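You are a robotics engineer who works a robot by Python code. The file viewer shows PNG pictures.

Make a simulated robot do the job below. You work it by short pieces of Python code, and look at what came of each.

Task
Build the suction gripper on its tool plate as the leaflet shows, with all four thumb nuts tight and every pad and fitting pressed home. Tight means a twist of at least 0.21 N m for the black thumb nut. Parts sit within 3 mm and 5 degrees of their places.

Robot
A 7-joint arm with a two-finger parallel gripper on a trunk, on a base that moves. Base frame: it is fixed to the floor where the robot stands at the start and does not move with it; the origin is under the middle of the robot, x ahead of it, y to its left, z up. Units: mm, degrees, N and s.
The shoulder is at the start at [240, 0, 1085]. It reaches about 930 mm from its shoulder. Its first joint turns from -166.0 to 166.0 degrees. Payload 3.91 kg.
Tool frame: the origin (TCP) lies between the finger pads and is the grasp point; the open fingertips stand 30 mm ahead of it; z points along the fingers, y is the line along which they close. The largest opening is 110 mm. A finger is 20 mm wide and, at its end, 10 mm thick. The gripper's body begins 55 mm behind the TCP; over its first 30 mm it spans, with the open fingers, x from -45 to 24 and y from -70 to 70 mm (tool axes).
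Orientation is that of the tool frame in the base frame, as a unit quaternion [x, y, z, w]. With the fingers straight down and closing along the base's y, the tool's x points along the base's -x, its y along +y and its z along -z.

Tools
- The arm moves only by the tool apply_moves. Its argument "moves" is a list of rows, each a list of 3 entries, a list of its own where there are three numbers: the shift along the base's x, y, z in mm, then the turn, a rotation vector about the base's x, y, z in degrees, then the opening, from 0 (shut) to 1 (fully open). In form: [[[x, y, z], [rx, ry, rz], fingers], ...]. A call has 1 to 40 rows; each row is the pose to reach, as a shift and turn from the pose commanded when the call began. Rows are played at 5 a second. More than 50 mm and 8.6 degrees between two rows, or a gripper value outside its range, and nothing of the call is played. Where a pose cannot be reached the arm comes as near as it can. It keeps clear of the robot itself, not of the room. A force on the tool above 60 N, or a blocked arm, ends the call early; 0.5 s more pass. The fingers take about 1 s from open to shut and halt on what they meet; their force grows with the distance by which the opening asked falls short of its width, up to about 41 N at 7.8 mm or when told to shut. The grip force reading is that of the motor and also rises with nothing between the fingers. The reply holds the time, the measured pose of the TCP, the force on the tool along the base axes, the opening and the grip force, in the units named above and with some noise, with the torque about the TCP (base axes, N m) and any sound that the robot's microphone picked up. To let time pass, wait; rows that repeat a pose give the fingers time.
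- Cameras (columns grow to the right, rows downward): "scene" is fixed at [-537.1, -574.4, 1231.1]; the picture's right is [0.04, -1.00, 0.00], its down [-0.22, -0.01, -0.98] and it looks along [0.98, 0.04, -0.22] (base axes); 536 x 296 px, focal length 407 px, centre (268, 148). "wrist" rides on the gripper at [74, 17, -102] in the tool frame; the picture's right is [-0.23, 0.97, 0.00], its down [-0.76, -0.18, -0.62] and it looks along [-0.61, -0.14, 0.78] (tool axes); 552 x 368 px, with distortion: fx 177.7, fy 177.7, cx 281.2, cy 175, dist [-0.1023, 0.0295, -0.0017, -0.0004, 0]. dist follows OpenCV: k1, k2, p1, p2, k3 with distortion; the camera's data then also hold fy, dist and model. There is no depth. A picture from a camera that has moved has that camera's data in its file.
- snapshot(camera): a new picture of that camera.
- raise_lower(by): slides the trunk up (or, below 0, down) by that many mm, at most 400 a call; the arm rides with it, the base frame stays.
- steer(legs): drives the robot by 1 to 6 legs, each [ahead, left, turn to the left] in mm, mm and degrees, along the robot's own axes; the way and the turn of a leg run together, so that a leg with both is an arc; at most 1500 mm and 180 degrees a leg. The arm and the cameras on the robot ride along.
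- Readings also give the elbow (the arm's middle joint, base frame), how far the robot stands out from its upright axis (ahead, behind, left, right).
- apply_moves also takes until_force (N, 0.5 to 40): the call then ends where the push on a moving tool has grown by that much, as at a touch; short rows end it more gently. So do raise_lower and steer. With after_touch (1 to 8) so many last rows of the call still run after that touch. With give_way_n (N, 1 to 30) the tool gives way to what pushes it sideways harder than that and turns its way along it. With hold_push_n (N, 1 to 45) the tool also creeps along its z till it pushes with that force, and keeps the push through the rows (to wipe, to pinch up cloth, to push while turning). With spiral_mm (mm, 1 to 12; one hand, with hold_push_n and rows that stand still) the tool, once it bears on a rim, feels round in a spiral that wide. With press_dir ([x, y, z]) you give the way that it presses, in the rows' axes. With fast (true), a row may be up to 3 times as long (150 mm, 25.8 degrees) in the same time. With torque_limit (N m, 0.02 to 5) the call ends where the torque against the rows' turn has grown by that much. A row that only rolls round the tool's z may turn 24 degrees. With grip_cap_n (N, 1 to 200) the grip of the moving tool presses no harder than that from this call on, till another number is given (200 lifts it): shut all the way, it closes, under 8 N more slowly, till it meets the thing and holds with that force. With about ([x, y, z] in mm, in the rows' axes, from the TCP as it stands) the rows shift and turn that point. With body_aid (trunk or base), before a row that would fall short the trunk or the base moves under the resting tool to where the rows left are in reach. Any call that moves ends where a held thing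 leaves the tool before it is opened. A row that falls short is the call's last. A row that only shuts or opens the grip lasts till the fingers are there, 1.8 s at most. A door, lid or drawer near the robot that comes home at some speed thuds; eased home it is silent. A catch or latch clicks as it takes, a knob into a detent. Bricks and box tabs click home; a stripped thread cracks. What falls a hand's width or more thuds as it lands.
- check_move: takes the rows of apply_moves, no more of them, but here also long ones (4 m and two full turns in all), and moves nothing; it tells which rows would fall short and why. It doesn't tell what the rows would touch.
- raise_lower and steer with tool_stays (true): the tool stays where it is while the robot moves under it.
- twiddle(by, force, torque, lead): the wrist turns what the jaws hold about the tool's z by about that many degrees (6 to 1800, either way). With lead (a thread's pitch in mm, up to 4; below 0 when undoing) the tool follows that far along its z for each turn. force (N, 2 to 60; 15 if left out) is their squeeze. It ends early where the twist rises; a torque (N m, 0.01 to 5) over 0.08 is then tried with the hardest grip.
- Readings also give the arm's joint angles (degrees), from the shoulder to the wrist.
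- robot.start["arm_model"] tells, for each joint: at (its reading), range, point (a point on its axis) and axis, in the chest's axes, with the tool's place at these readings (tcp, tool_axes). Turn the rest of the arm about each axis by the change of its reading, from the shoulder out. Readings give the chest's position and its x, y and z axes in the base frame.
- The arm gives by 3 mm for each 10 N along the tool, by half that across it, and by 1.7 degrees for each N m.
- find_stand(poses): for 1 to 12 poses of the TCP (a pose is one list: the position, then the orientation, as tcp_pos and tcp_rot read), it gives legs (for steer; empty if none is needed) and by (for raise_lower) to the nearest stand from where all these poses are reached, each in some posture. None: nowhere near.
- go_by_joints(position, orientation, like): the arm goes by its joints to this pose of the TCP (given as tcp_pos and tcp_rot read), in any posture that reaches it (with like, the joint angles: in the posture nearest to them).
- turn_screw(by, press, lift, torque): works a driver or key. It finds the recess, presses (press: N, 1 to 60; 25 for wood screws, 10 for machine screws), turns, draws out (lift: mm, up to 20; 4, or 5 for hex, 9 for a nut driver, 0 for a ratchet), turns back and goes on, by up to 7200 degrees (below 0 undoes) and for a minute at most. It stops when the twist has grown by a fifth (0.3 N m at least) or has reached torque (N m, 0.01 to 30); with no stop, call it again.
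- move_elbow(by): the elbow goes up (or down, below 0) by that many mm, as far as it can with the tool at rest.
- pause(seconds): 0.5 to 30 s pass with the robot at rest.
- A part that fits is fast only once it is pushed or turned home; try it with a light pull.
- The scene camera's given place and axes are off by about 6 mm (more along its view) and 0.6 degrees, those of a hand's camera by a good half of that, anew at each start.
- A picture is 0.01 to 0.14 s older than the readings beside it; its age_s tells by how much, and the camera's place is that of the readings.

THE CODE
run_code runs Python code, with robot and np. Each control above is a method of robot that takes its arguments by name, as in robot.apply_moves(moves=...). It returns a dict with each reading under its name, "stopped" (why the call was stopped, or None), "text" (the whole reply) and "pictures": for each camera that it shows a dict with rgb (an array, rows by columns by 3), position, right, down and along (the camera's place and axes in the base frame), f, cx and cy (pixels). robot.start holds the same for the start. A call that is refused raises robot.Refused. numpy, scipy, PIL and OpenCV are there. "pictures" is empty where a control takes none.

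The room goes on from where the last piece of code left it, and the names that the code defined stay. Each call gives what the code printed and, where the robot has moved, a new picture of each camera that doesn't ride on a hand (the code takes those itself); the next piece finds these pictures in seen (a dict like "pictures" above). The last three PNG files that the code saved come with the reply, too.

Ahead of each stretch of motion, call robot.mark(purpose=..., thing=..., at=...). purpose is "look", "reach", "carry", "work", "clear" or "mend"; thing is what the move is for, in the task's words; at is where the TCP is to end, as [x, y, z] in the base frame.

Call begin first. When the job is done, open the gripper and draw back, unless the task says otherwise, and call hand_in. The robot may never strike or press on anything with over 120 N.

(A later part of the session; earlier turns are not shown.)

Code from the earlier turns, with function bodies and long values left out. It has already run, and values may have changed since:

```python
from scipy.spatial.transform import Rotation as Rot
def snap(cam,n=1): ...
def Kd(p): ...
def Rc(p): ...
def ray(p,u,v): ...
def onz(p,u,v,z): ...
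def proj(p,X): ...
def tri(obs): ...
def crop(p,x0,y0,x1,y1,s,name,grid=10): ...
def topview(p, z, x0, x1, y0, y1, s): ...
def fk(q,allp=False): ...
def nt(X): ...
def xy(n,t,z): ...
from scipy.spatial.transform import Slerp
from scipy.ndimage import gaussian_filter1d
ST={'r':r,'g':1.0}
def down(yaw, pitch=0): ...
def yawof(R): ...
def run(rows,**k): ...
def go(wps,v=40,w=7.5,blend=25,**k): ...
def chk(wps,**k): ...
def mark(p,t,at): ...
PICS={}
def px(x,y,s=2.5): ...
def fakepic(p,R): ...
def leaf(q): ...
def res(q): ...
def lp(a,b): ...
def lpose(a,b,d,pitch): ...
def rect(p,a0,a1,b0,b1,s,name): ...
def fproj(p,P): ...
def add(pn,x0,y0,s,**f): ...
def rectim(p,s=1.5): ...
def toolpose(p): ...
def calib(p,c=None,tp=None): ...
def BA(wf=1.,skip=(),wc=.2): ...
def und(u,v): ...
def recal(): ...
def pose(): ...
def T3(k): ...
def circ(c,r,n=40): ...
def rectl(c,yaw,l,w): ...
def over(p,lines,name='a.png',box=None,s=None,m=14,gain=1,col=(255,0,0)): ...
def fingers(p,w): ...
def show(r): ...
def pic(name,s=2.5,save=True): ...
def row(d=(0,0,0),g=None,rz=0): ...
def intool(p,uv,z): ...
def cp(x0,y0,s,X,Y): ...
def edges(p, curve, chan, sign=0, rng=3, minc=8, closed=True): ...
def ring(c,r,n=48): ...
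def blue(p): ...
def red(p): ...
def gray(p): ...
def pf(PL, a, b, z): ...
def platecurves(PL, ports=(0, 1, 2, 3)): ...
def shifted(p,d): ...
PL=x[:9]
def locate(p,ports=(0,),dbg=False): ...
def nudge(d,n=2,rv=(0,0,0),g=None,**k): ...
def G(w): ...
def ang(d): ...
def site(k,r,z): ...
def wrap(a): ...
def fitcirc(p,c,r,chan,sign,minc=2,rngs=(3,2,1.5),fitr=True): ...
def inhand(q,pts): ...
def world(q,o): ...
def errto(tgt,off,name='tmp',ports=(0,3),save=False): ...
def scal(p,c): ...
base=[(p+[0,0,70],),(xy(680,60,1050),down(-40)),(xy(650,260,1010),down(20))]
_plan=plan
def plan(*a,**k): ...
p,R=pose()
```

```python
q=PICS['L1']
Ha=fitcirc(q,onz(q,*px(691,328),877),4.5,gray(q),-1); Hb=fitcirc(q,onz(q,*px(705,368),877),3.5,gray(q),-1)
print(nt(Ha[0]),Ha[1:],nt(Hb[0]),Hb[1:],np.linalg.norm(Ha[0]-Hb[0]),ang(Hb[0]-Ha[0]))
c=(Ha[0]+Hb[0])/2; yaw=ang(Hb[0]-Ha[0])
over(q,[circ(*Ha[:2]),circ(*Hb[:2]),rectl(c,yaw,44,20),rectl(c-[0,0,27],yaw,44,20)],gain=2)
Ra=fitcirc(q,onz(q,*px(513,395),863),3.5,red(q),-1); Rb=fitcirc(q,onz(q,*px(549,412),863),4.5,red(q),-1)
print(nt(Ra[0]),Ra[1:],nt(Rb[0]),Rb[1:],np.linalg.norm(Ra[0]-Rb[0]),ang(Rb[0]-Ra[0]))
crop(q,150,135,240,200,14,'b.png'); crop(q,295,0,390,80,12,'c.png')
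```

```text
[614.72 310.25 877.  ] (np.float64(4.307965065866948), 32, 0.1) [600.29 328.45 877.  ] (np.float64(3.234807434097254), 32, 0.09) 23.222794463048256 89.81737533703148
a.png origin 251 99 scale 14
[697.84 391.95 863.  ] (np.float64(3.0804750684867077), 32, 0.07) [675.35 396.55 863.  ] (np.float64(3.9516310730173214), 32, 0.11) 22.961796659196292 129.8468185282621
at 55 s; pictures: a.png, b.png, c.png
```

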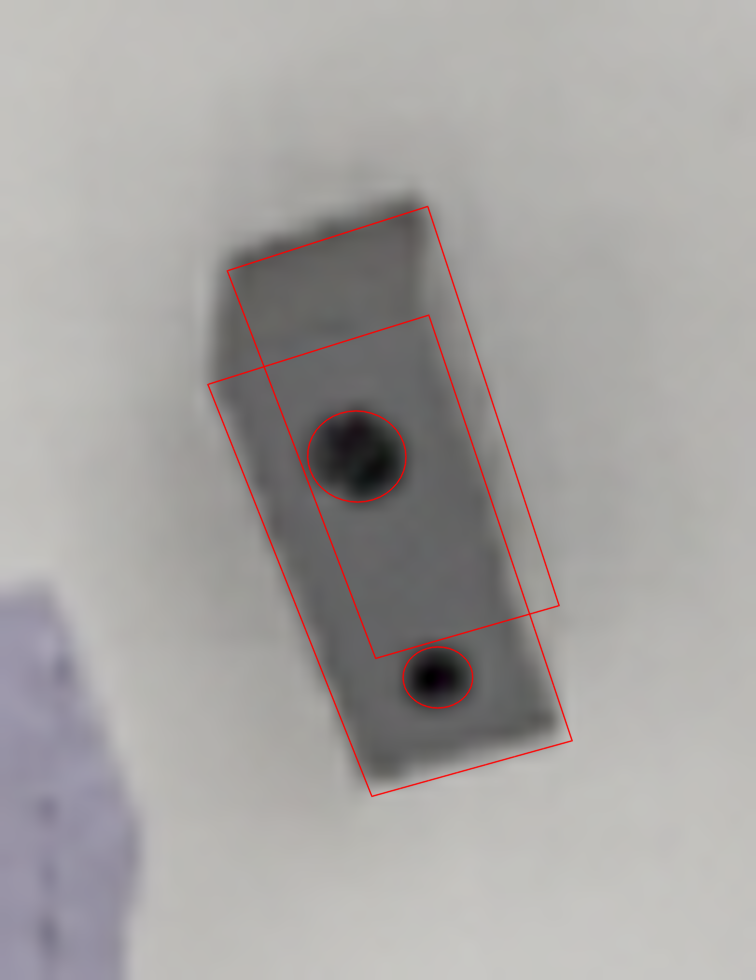

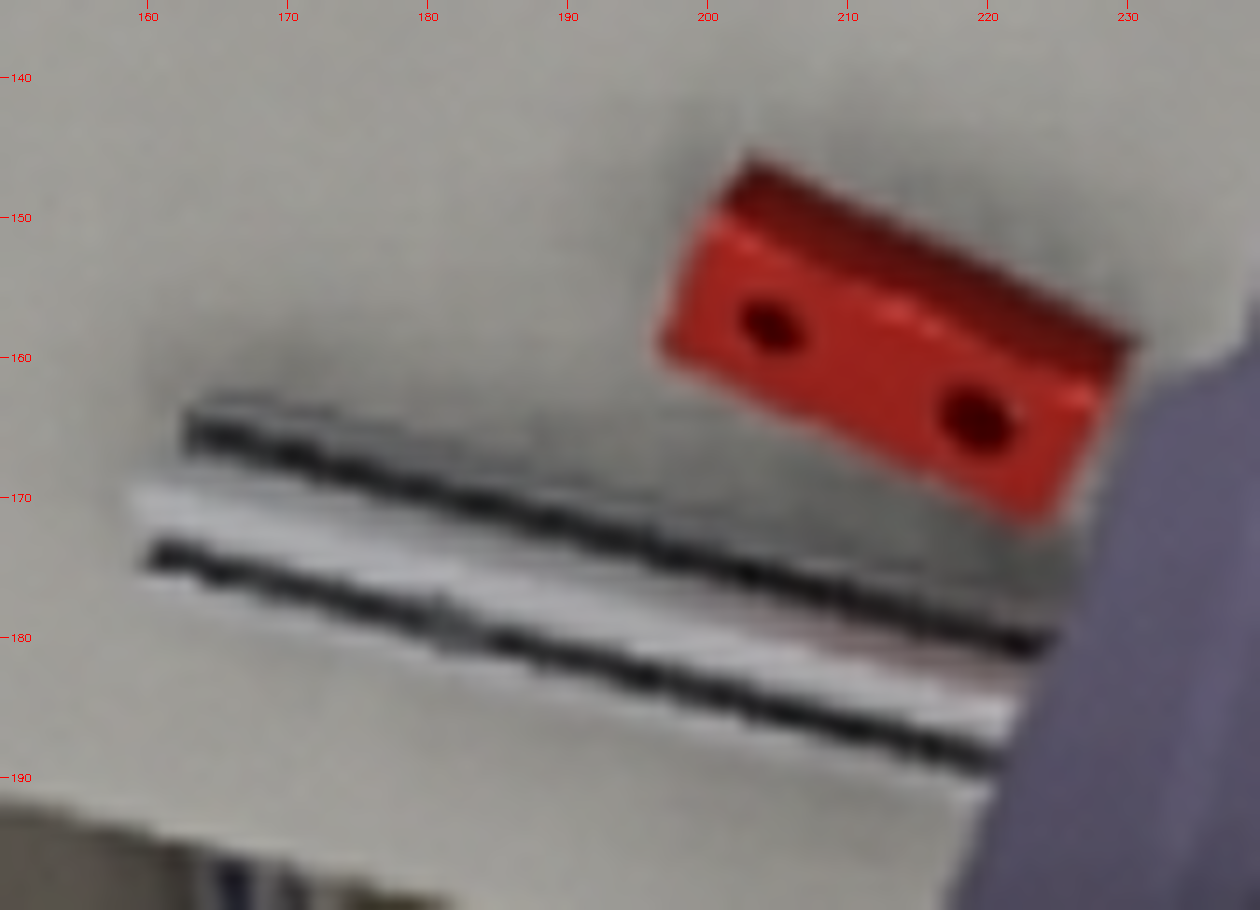

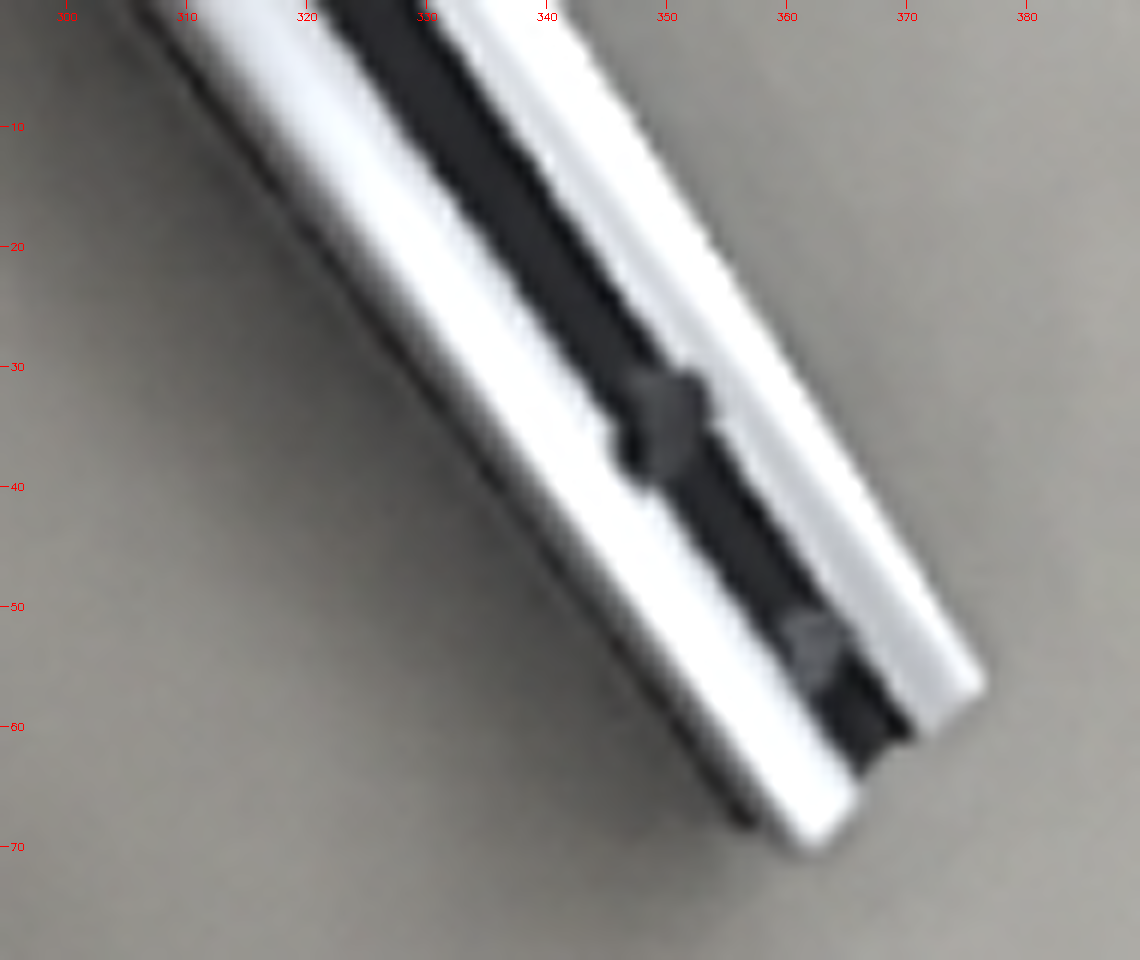

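```python
def uv_(yaw): return np.array([np.cos(np.radians(yaw)),np.sin(np.radians(yaw)),0])
g=np.array([c[0],c[1],888])
mark('reach','black spacer',g)
go([(g+[0,0,35],down(yaw),G(38)),(g,)],v=24,blend=15)
q=pic('L2',save=False)
Ha=fitcirc(q,Ha[0],4.5,gray(q),-1); Hb=fitcirc(q,Hb[0],3.5,gray(q),-1)
print(inhand(q,Ha[0]),Ha[1:],inhand(q,Hb[0]),Hb[1:],np.linalg.norm(Ha[0]-Hb[0]))
c=(Ha[0]+Hb[0])/2
over(q,[circ(*Ha[:2]),circ(*Hb[:2]),rectl(c,yaw,44,20),rectl(c-[0,0,27],yaw,44,20)],gain=2)
```

```text
t 57.0 nt [607.19 318.39 888.79] yaw 89.82 z [0.005, 0.003, -1.0] F [-0.6, 0.3, -0.4] T [-0.01, 0.02, -0.01] w 38.3 0.1 
   q [-112.6, 87.5, 97.1, 128.0, 96.7, 85.9, 36.4] elb [ 253.  375. 1124.]  
[11.4  -1.14 11.76] (np.float64(4.504228456602715), 32, 0.13) [-11.7   -1.53  11.82] (np.float64(3.408587773228161), 32, 0.15) 23.100963131568975
a.png origin 245 100 scale 10
at 57 s; pictures: scene, a.png
```

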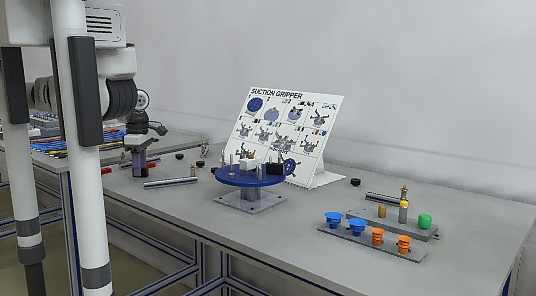

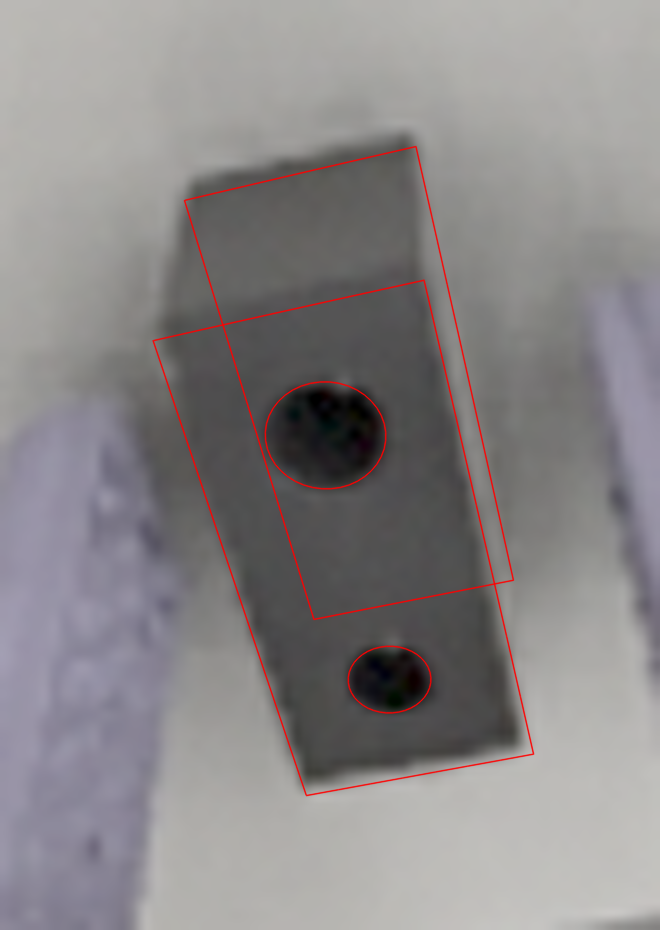

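```python
run([row(g=0)])
off=np.array([-.15,-.4,39.3])
yw=PL[2]+120-180; R=down(yw); tgt=site('NL',63.5,63)-R.apply(off)
p,_=pose()
wps=[(p+[0,0,100],down(80)),(xy(620,170,1050),down(0)),(tgt+[0,0,18],R),(tgt,)]
c_=chk(wps,w=8.3)
if 'every row' in c_['text']:
    mark('carry','black spacer',site('NL',63.5,39))
    go(wps,v=36,w=8.3,blend=18)
    q=locate(pic('s8'),(0,3))
    H=[fitcirc(q,world(q,(off[0]+dx,off[1],12.2)),r,gray(q),-1) for dx,r in((11.5,4.4),(-11.5,3.4))]
    for h in H: print(inhand(q,h[0]),h[1:])
    over(q,[circ(h[0],h[1]) for h in H]+[c[0] for c in platecurves(PL,(0,3))],gain=1.5)
```

```text
t 57.7 nt [607.2  318.52 888.69] yaw 89.82 z [0.005, 0.003, -1.0] F [-0.2, -0.6, 0.3] T [0.03, 0.0, 0.0] w 19.1 40.9 
   q [-112.6, 87.5, 97.1, 128.0, 96.7, 85.9, 36.4] elb [ 253.  375. 1124.]  
   > mean force: [-0.11, 0.05, 0.14]
27 every row is in reach
t 63.6 nt [ 654.26  -30.56 1029.33] yaw -96.96 z [0.008, -0.002, -1.0] F [-0.5, 0.1, 0.7] T [0.0, 0.02, 0.02] w 19.4 40.9 
   q [-57.2, 93.3, 74.2, 140.5, 76.0, 97.4, 154.3] elb [ 583.  319. 1180.]  
   locate [-1.46 -0.29  0.92] n 177 med 0.12
[11.11 -0.37 12.2 ] (np.float64(4.640353551292091), 26, 0.16)
[-12.    -0.38  12.2 ] (np.float64(3.5120635930309763), 32, 0.09)
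a.png origin 209 72 scale 6
at 64 s; pictures: scene, w.png, a.png
```

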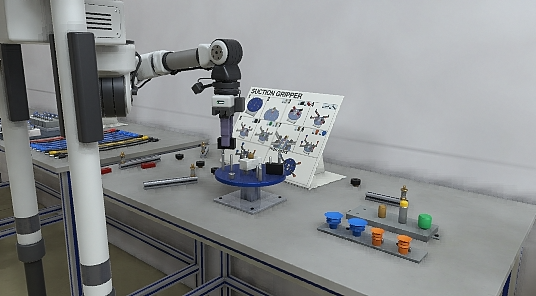

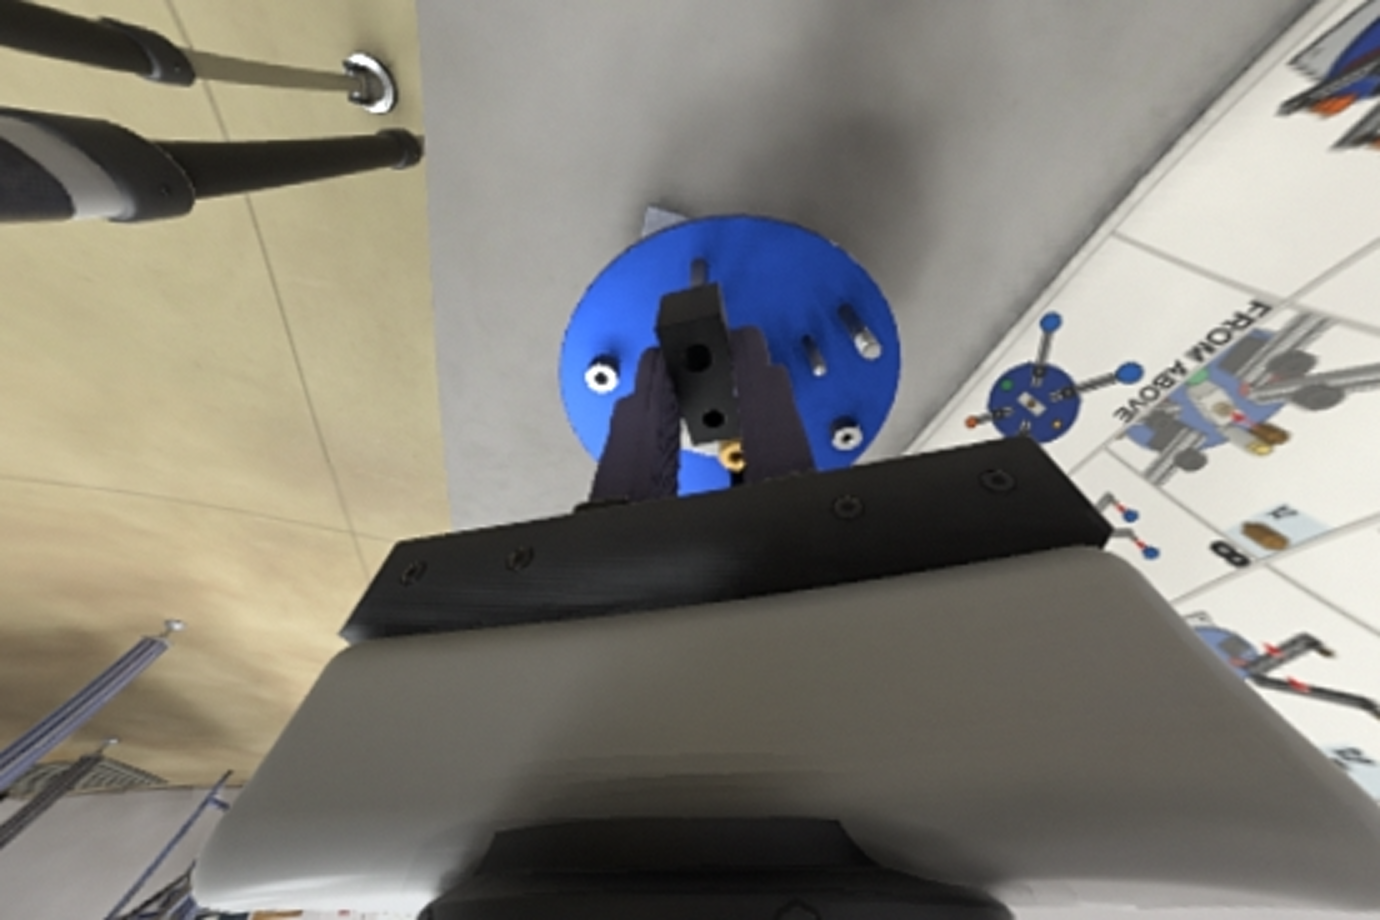

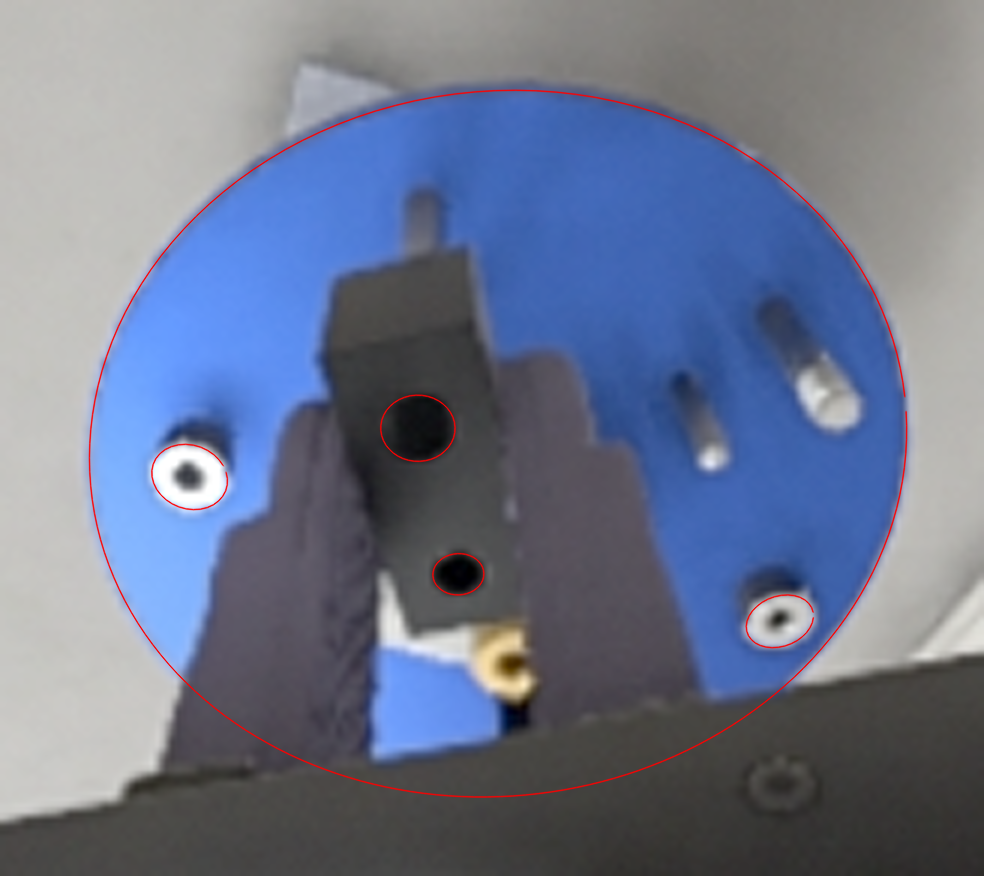

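```python
off=np.array([-.45,-.38,39.2])
e=site('NL',63.5,58)-world(q,off); print(nt(e))
nudge(e,2)
e,q=errto(site('NL',63.5,56),off,'s9')
def slide(e,depth,slow=12,F=5):
    e2=e*[1,1,0]; zs=[1.]
    while zs[-1]<depth+3:
        z=zs[-1]; zs.append(z+(2.7 if z<slow else 5 if z<depth-7 else 2.5))
    return run([row(e2+[0,0,-z]) for z in zs],until_force=F)
if np.hypot(*e[:2])<1.2:
    slide(e,56-e[2]); e,q=errto(site('NL',63.5,0),off,'s10',save=True)
```

```text
[ 0.33  0.5  -4.51]
t 64.2 nt [ 654.24  -30.75 1025.69] yaw -96.88 z [0.006, -0.002, -1.0] F [-0.3, 0.4, -0.5] T [0.01, -0.01, -0.04] w 19.4 41.2 
   q [-57.3, 93.0, 74.9, 140.5, 76.7, 97.2, 154.5] elb [ 582.  321. 1179.]  
   locate [-0.45  0.3   0.18] n 176 med 0.11
   err [-0.57  0.16 -2.13]
t 68.2 nt [653.36 -30.38 969.79] yaw -96.80 z [0.008, -0.004, -1.0] F [0.7, 0.2, 1.6] T [0.02, 0.03, 0.01] w 19.4 40.8 
   q [-58.0, 89.5, 84.8, 142.5, 86.6, 93.6, 154.5] elb [ 581.  321. 1150.] STOP stopped in row 17: the force on the tool changed by as much as was asked; the commanded pose now lies on the row's line, as far along as the tool got
   > stopped in row 17: the force on the tool changed by as much as was asked; the commanded pose now lies on the row's line, as far along as the tool got
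   locate [-1.   -0.01 -1.1 ] n 120 med 0.13
   err [ 0.71  0.11 -0.95]
at 68 s; pictures: scene, w.png
```

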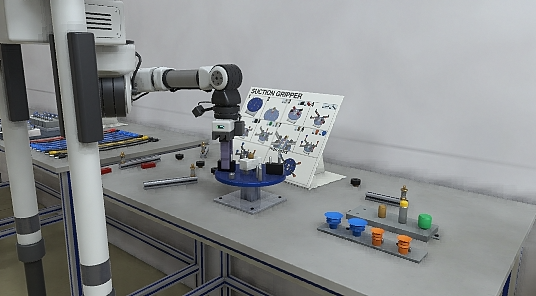

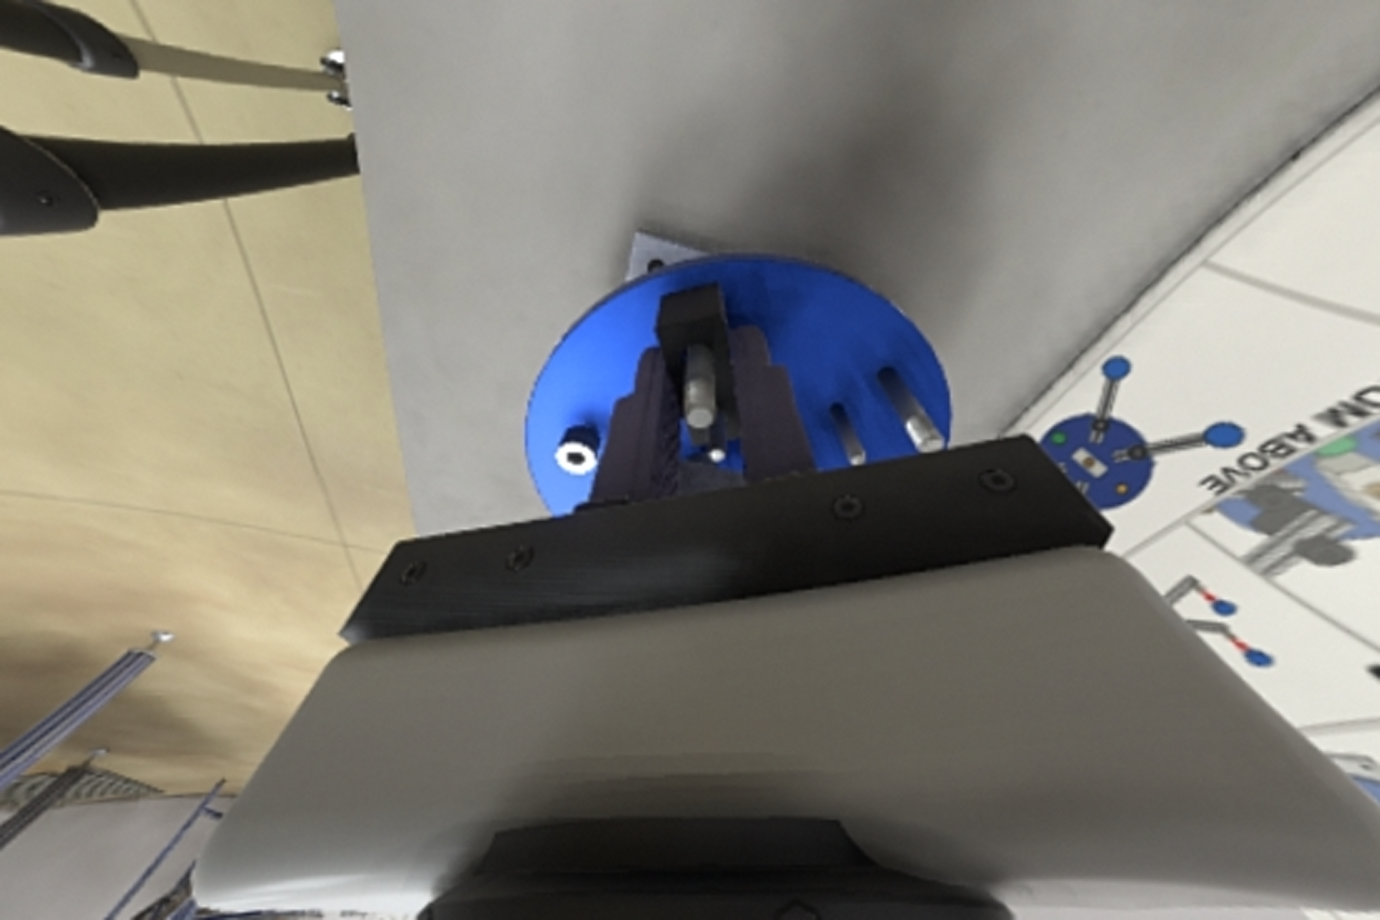

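```python
ST['Rc']=pose()[1]
def rpose(): return toolpose(robot.snapshot(camera='wrist')['pictures']['wrist'])
def pose(): return rpose()[0],ST['Rc']
def run(rows,**k):
    r=robot.apply_moves(moves=rows,**k); ST['r']=r; ST['g']=rows[-1][2]
    Rm=rpose()[1]; Rc_=Rot.from_rotvec(np.radians(rows[-1][1]))*ST['Rc']; d=(Rm*Rc_.inv()).as_rotvec()
    ST['Rc']=Rot.from_rotvec(d*(.4 if np.linalg.norm(d)<.02 else 1))*Rc_
    show(r); return r
def show(r):
    p,R=rpose()
    print('t',r['time'],'nt',nt(p),'yaw %.2f'%yawof(R),'z',R.apply([0,0,1]).round(3).tolist(),'F',r['force'],'T',r['torque'],'w',r['grip_width'],r['grasp_force'],'\n   q',r['joint angles'],'elb',nt(r['elbow']).round())
    known=('time','tcp_','force:','torque:','grip_w','grasp_f','joint a','elbow:','trunk t','robot x','stands','chest','joints allow')
    for l in r['text'].split('\n'):
        if l and not l.startswith(known): print('   >',l)
def gochk(wps,v=40,w=8.3,blend=20,**k):
    rows=plan(wps,v,w,blend)
    c=robot.check_move(moves=rows)
    if 'every row' not in c['text']: raise RuntimeError(c['text'])
    return run(rows,**k)
p,R=pose()
mark('clear','black spacer',p+[0,0,70])
run([row(g=G(32))])
c=(Ra[0]+Rb[0])/2; yaw=129.8
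mark('reach','red spacer',[c[0],c[1],883])
gochk([(p+[0,0,68],),(xy(660,200,1030),down(20),G(36)),(np.array([c[0],c[1],960]),down(yaw-5)),(np.array([c[0],c[1],925]),down(yaw))])
q=pic('r1')
Ra=fitcirc(q,Ra[0],3.4,red(q),-1); Rb=fitcirc(q,Rb[0],4.4,red(q),-1)
print(inhand(q,Ra[0]),Ra[1:],inhand(q,Rb[0]),Rb[1:],np.linalg.norm(Ra[0]-Rb[0]),ang(Rb[0]-Ra[0]))
c=(Ra[0]+Rb[0])/2
over(q,[circ(*Ra[:2]),circ(*Rb[:2]),rectl(c+uv_(yaw),yaw,43,19),rectl(c+uv_(yaw)-[0,0,13],yaw,43,19)])
```

```text
t 69.0 nt [653.31 -30.38 969.78] yaw -96.80 z [0.008, -0.004, -1.0] F [-0.8, 0.7, -0.2] T [0.01, 0.01, 0.03] w 32.1 0.0 
   q [-58.0, 89.5, 84.8, 142.5, 86.6, 93.6, 154.5] elb [ 581.  321. 1150.]
   > mean force: [-0.25, 0.23, 0.03]
t 75.8 nt [686.95 395.69 925.08] yaw 129.61 z [0.01, -0.001, -1.0] F [-0.2, -0.6, 0.5] T [-0.01, 0.02, 0.01] w 35.0 0.0 
   q [-100.5, 94.0, 95.9, 107.0, 88.3, 82.8, 6.2] elb [ 330.  394. 1170.]
[10.95  0.31 62.16] (np.float64(3.6070343019310713), 32, 0.06) [-12.08   0.7   61.99] (np.float64(4.542184291109807), 32, 0.09) 23.028897173487415 130.59495891024474
a.png origin 253 89 scale 13
at 76 s; pictures: scene, w.png, a.png
```

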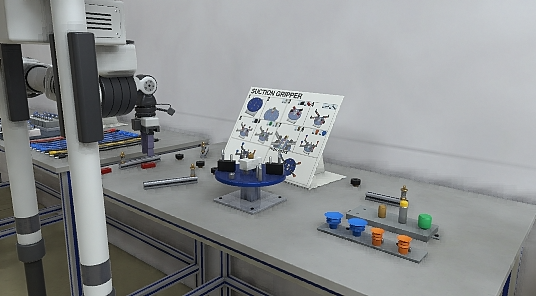

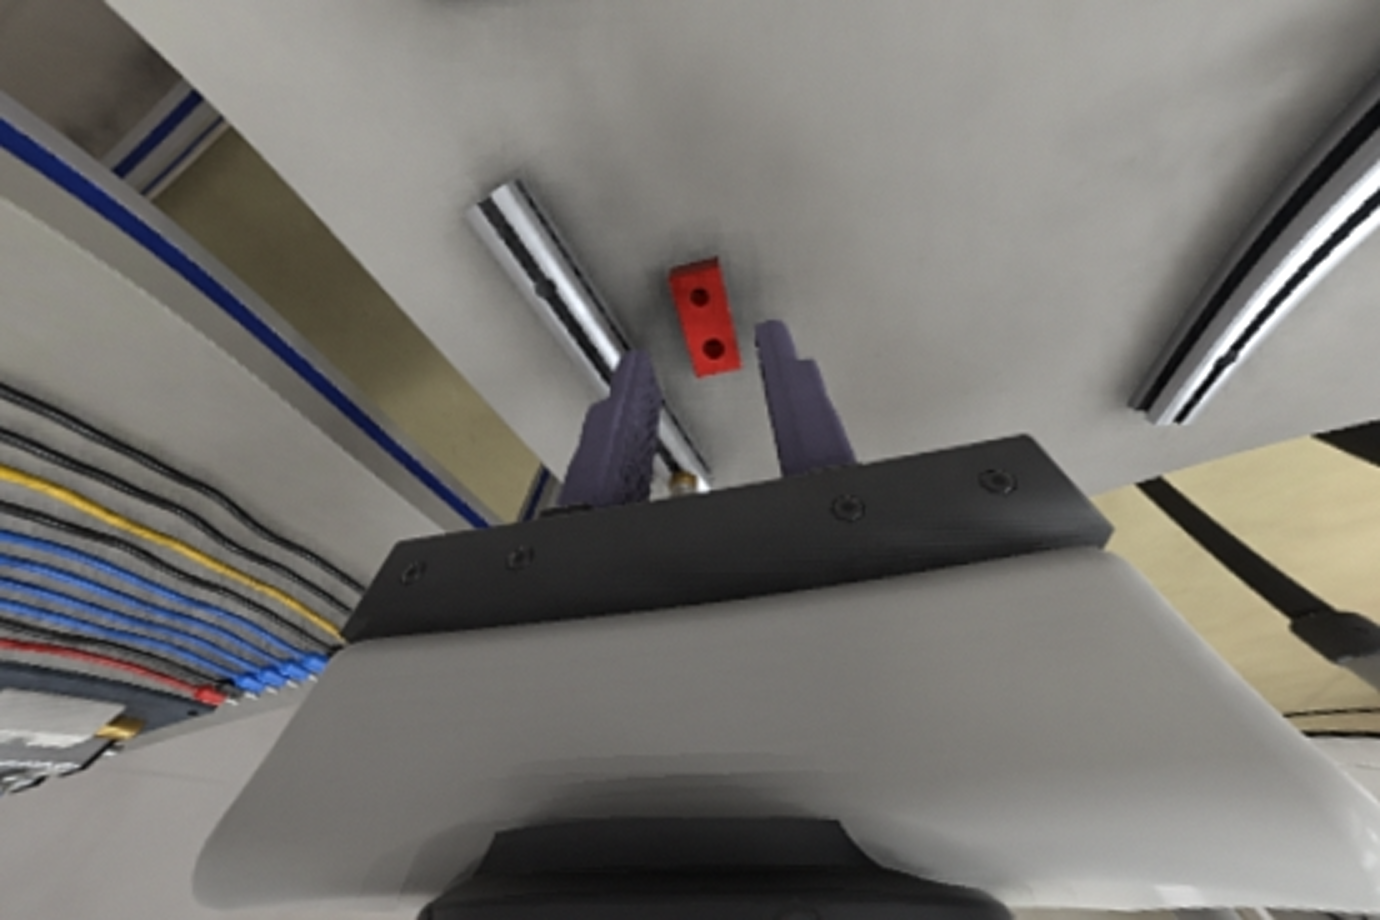

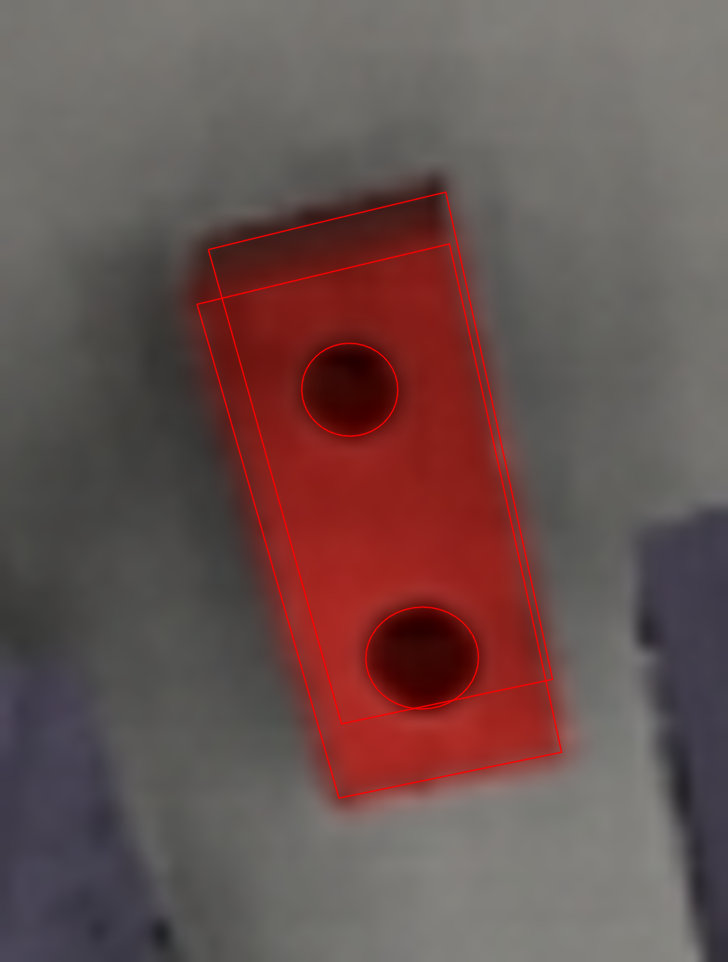

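```python
yaw=130.4
g=np.array([c[0],c[1],883.])
go([(g,down(yaw),G(33))],v=20)
q=pic('r2',save=False)
run([row(g=0)])
def holes(q,x0,z,rs,chan):
    H=[fitcirc(q,world(q,(x0+dx,-.4,z)),r,chan(q),-1) for dx,r in zip((11.5,-11.5),rs)]
    P=[inhand(q,h[0]) for h in H]
    print('   holes',P[0],P[1],[np.round(h[1:],2) for h in H],'gap %.2f'%np.linalg.norm(P[0]-P[1]))
    return (P[0]+P[1])/2,H
q=pic('r3',save=False); o,H=holes(q,0,20,(3.5,4.5),red)
assert 17<ST['r']['grip_width']<22
off=np.array([o[0],o[1],33.5])
yw=PL[2]+60; R=down(yw); tgt=site('FL',63.5,50)-R.apply(off)
p,_=pose()
mark('carry','red spacer',site('FL',63.5,34))
gochk([(p+[0,0,90],),(xy(715,130,1040),down(50)),(tgt+[0,0,22],R),(tgt,)],v=36)
q=locate(pic('r4'),(0,3)); o,H=holes(q,o[0],20,(3.5,4.5),red)
over(q,[circ(h[0],h[1]) for h in H]+[c[0] for c in platecurves(PL,(0,3))],gain=1.2)
```

```text
t 77.5 nt [686.33 394.39 882.06] yaw 130.16 z [-0.002, -0.0, -1.0] F [0.8, -1.4, -0.6] T [0.0, 0.0, -0.02] w 47.7 0.1 
   q [-99.7, 91.1, 100.0, 106.0, 91.7, 80.1, 5.5] elb [ 331.  394. 1150.]
t 78.3 nt [686.37 394.31 882.07] yaw 130.16 z [-0.002, 0.0, -1.0] F [0.0, 0.0, -0.1] T [0.02, 0.01, 0.02] w 19.4 40.9 
   q [-99.7, 91.1, 100.0, 106.0, 91.7, 80.1, 5.5] elb [ 331.  394. 1150.]
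   > mean force: [-0.25, 0.09, 0.17]
   holes [10.64 -0.15 20.  ] [-12.89  -0.18  20.  ] [array([ 3.5 , 32.  ,  0.24]), array([ 4.54, 32.  ,  0.19])] gap 23.53
t 82.7 nt [ 716.85  -30.73 1012.29] yaw 23.16 z [-0.005, -0.001, -1.0] F [0.7, -0.4, -0.5] T [0.03, -0.03, 0.0] w 19.4 41.2 
   q [-55.5, 101.8, 82.8, 129.8, 76.2, 87.8, 44.1] elb [ 585.  306. 1225.]
   locate [-0.4  -0.78  0.25] n 108 med 0.08
   holes [10.84 -0.2  20.  ] [-12.51  -0.36  20.  ] [array([ 3.36, 32.  ,  0.13]), array([ 4.23, 32.  ,  0.15])] gap 23.35
a.png origin 148 0 scale 5
at 83 s; pictures: scene, w.png, a.png
```

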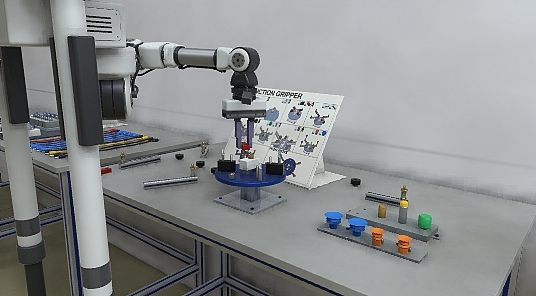

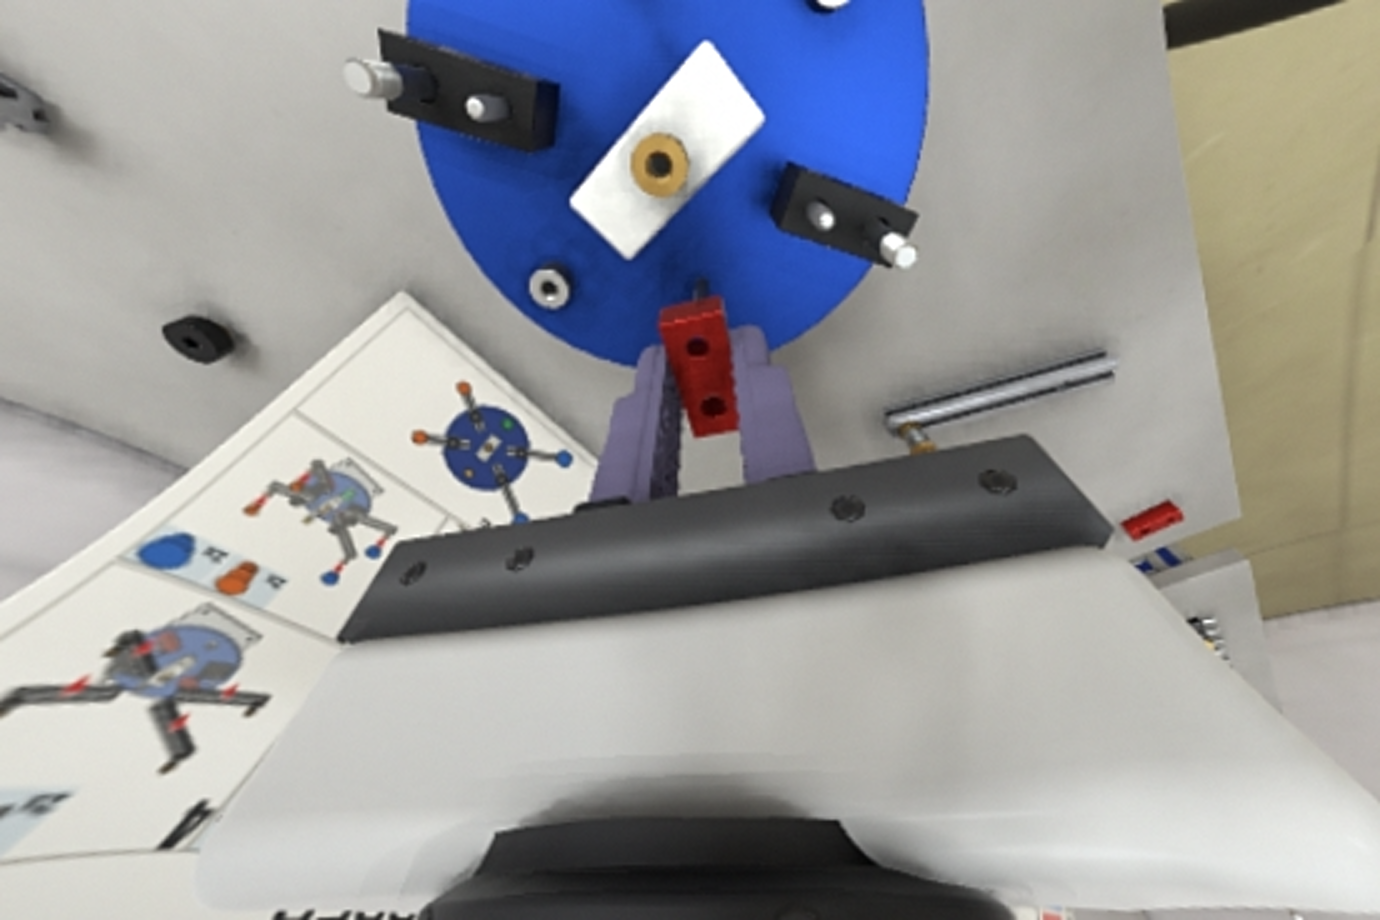

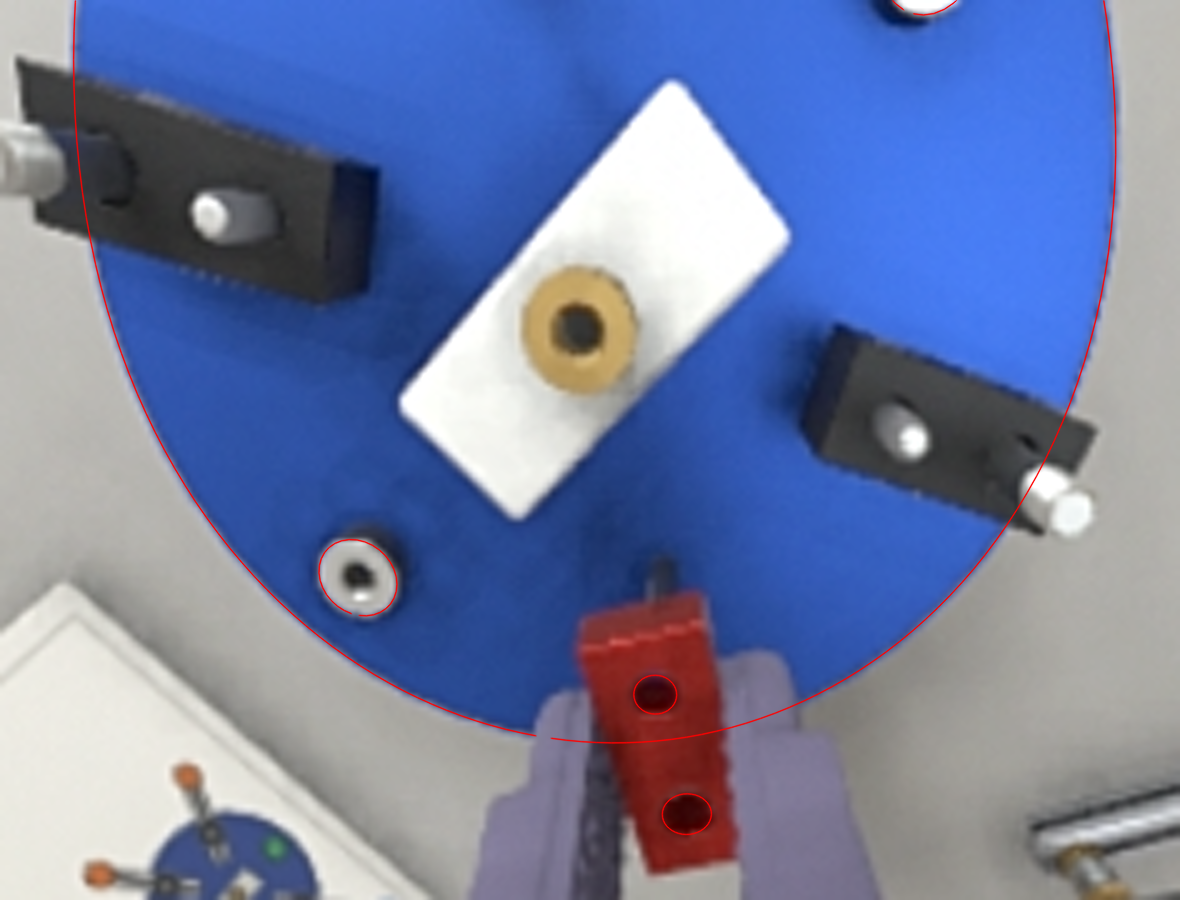

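```python
_plan2=plan
def plan(wps,*a,**k):
    rows=_plan2(wps,*a,**k)
    # the opening changes in one step, at the start of its stretch
    gs=[ST['g']]+[w[2] for w in wps if len(w)>2 and w[2] is not None]; cur=0
    out=[]
    for r in rows:
        while cur<len(gs)-1 and (abs(gs[cur+1]-gs[cur])<1e-9 or abs(r[2]-gs[cur])>1e-6): 
            if abs(gs[cur+1]-gs[cur])<1e-9: cur+=1; continue
            cur+=1; break
        out.append([r[0],r[1],gs[cur]])
        if cur==len(gs)-1: gs=[gs[-1]];cur=0
    out[-1][2]=gs[-1]
    return out
o,H=holes(q,0,18.8,(3.5,4.5),red); off=np.array([o[0],o[1],32.5])
e=site('FL',63.5,46)-world(q,off); print(nt(e))
nudge(e,2)
e,q=errto(site('FL',63.5,44),off,'r5')
if np.hypot(*e[:2])<1.2:
    slide(e,44-e[2],slow=14); e,q=errto(site('FL',63.5,0),off,'r6',save=True)
```

```text
holes [11.43 -0.05 18.8 ] [-11.7  -0.2  18.8] [array([ 3.33, 32.  ,  0.13]), array([ 4.19, 32.  ,  0.15])] gap 23.12
[ 0.29  2.51 -5.5 ]
t 83.4 nt [ 715.67  -28.4  1007.02] yaw 23.19 z [-0.005, -0.001, -1.0] F [-0.4, 0.2, 0.0] T [0.04, 0.03, -0.02] w 19.4 41.0 
   q [-56.1, 101.4, 83.5, 130.1, 77.0, 87.5, 44.4] elb [ 581.  310. 1220.]
   locate [ 0.64  0.44 -0.23] n 107 med 0.07
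   err [ 0.43 -1.05 -1.75]
t 87.0 nt [717.24 -30.12 960.78] yaw 23.17 z [0.0, -0.004, -1.0] F [-0.4, 0.9, 0.6] T [0.08, -0.02, -0.02] w 19.4 40.8 
   q [-55.3, 98.7, 90.0, 131.2, 83.5, 84.1, 43.2] elb [ 591.  308. 1198.]
   > stopped in row 15: the force on the tool changed by as much as was asked; the commanded pose now lies on the row's line, as far along as the tool got
   locate [-0.5   1.16  0.73] n 99 med 0.09
   err [-0.2  -0.08 -0.48]
at 87 s; pictures: scene, w.png
```

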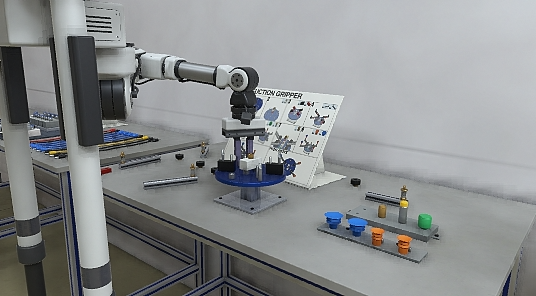

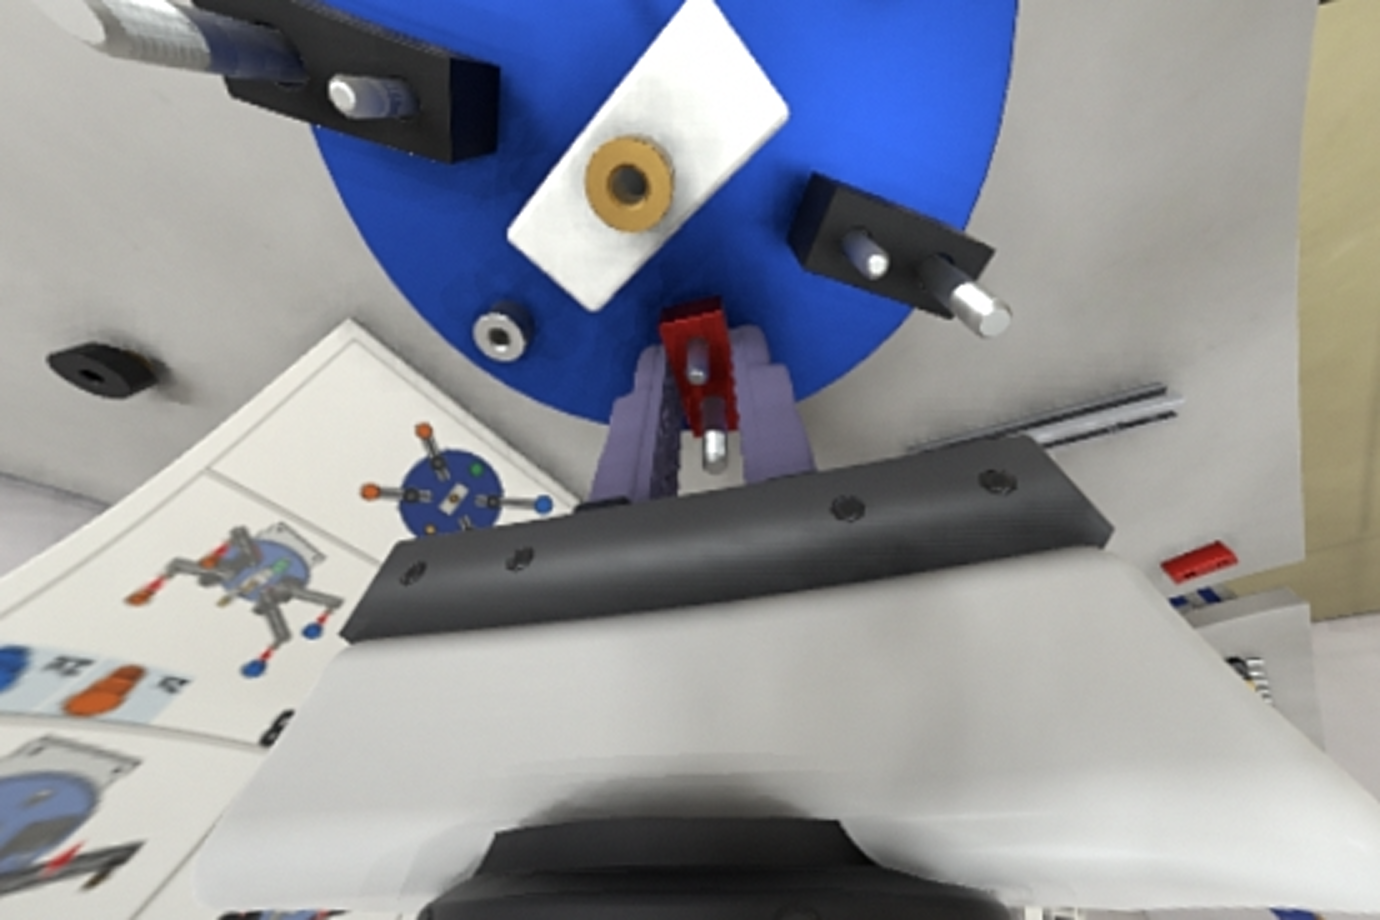

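```python
def plan(wps,v=40,w=8.3,blend=25,start=None):
    p0,R0=start or pose(); P=[p0];Rs=[R0];Gs=[ST['g']]
    for wp in wps:
        P.append(np.array(wp[0],float)); Rs.append(wp[1] if len(wp)>1 and wp[1] is not None else Rs[-1]); Gs.append(wp[2] if len(wp)>2 and wp[2] is not None else Gs[-1])
    L=[0]
    for i in range(1,len(P)): L.append(L[-1]+max(np.linalg.norm(P[i]-P[i-1])/v,np.degrees((Rs[i]*Rs[i-1].inv()).magnitude())/w,1e-3))
    L=np.array(L); M=600; s=np.linspace(0,L[-1],M)
    PP=np.stack([np.interp(s,L,np.array(P)[:,k]) for k in range(3)],1)
    if blend and len(P)>2:
        sg=blend/v/L[-1]*M/2; k=min(int(4*sg)+1,M-1)
        E=np.concatenate([2*PP[0]-PP[k:0:-1],PP,2*PP[-1]-PP[-2:-k-2:-1]]); PP=gaussian_filter1d(E,sg,axis=0,mode='nearest')[k:k+M]
    sl=Slerp(L,Rot.concatenate(Rs))
    n=int(np.ceil(L[-1]))+(2 if L[-1]>1.5 else 0); sp=np.ones(n)
    if n>3: sp[0]=.5; sp[-1]=.35; sp[-2]=.75
    u=np.cumsum(sp)/sp.sum()*L[-1]; u[-1]=L[-1]
    rows=[];prev=np.zeros(3)
    for x in u:
        p=np.array([np.interp(x,s,PP[:,k]) for k in range(3)]); rv=np.degrees((sl(min(x,L[-1]))*R0.inv()).as_rotvec()); a=np.linalg.norm(rv)
        if a>1e-6 and np.linalg.norm(rv/a*(a-360)-prev)<np.linalg.norm(rv-prev): rv=rv/a*(a-360)
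        prev=rv
        rows.append([(p-p0).round(2).tolist(),rv.round(3).tolist(),float(Gs[min(len(Gs)-1,max(1,np.searchsorted(L,x)))])])
    return rows
c1=onz(q,*px(1200,566),863); print(nt(c1))
p,R=pose()
mark('clear','red spacer',p+[0,0,65])
run([row(g=G(33))])
c=xy(553,450,863); yaw=138
mark('reach','red spacer',[c[0],c[1],883])
gochk([(p+[0,0,72],),(xy(640,200,1030),down(80)),(np.array([c[0],c[1],975]),down(yaw-5)),(np.array([c[0],c[1],930]),down(yaw))])
q=pic('r7')
```

```text
[548.88 429.1  863.  ]
t 87.6 nt [716.38 -28.67 962.05] yaw 22.75 z [-0.0, -0.003, -1.0] F [0.0, -0.3, -0.1] T [0.01, 0.0, 0.0] w 33.1 0.0 
   q [-55.3, 98.7, 90.0, 131.2, 83.5, 84.1, 43.7] elb [ 591.  308. 1198.]
   > mean force: [0.41, 0.08, -0.09]
t 92.6 nt [555.38 449.19 930.96] yaw 138.04 z [-0.002, 0.003, -1.0] F [0.2, 0.0, -0.1] T [0.01, -0.02, 0.01] w 33.1 0.1 
   q [-117.6, 67.0, 74.8, 112.4, 107.0, 112.1, 15.6] elb [ 231.  346. 1013.]
at 93 s; pictures: scene, w.png
```

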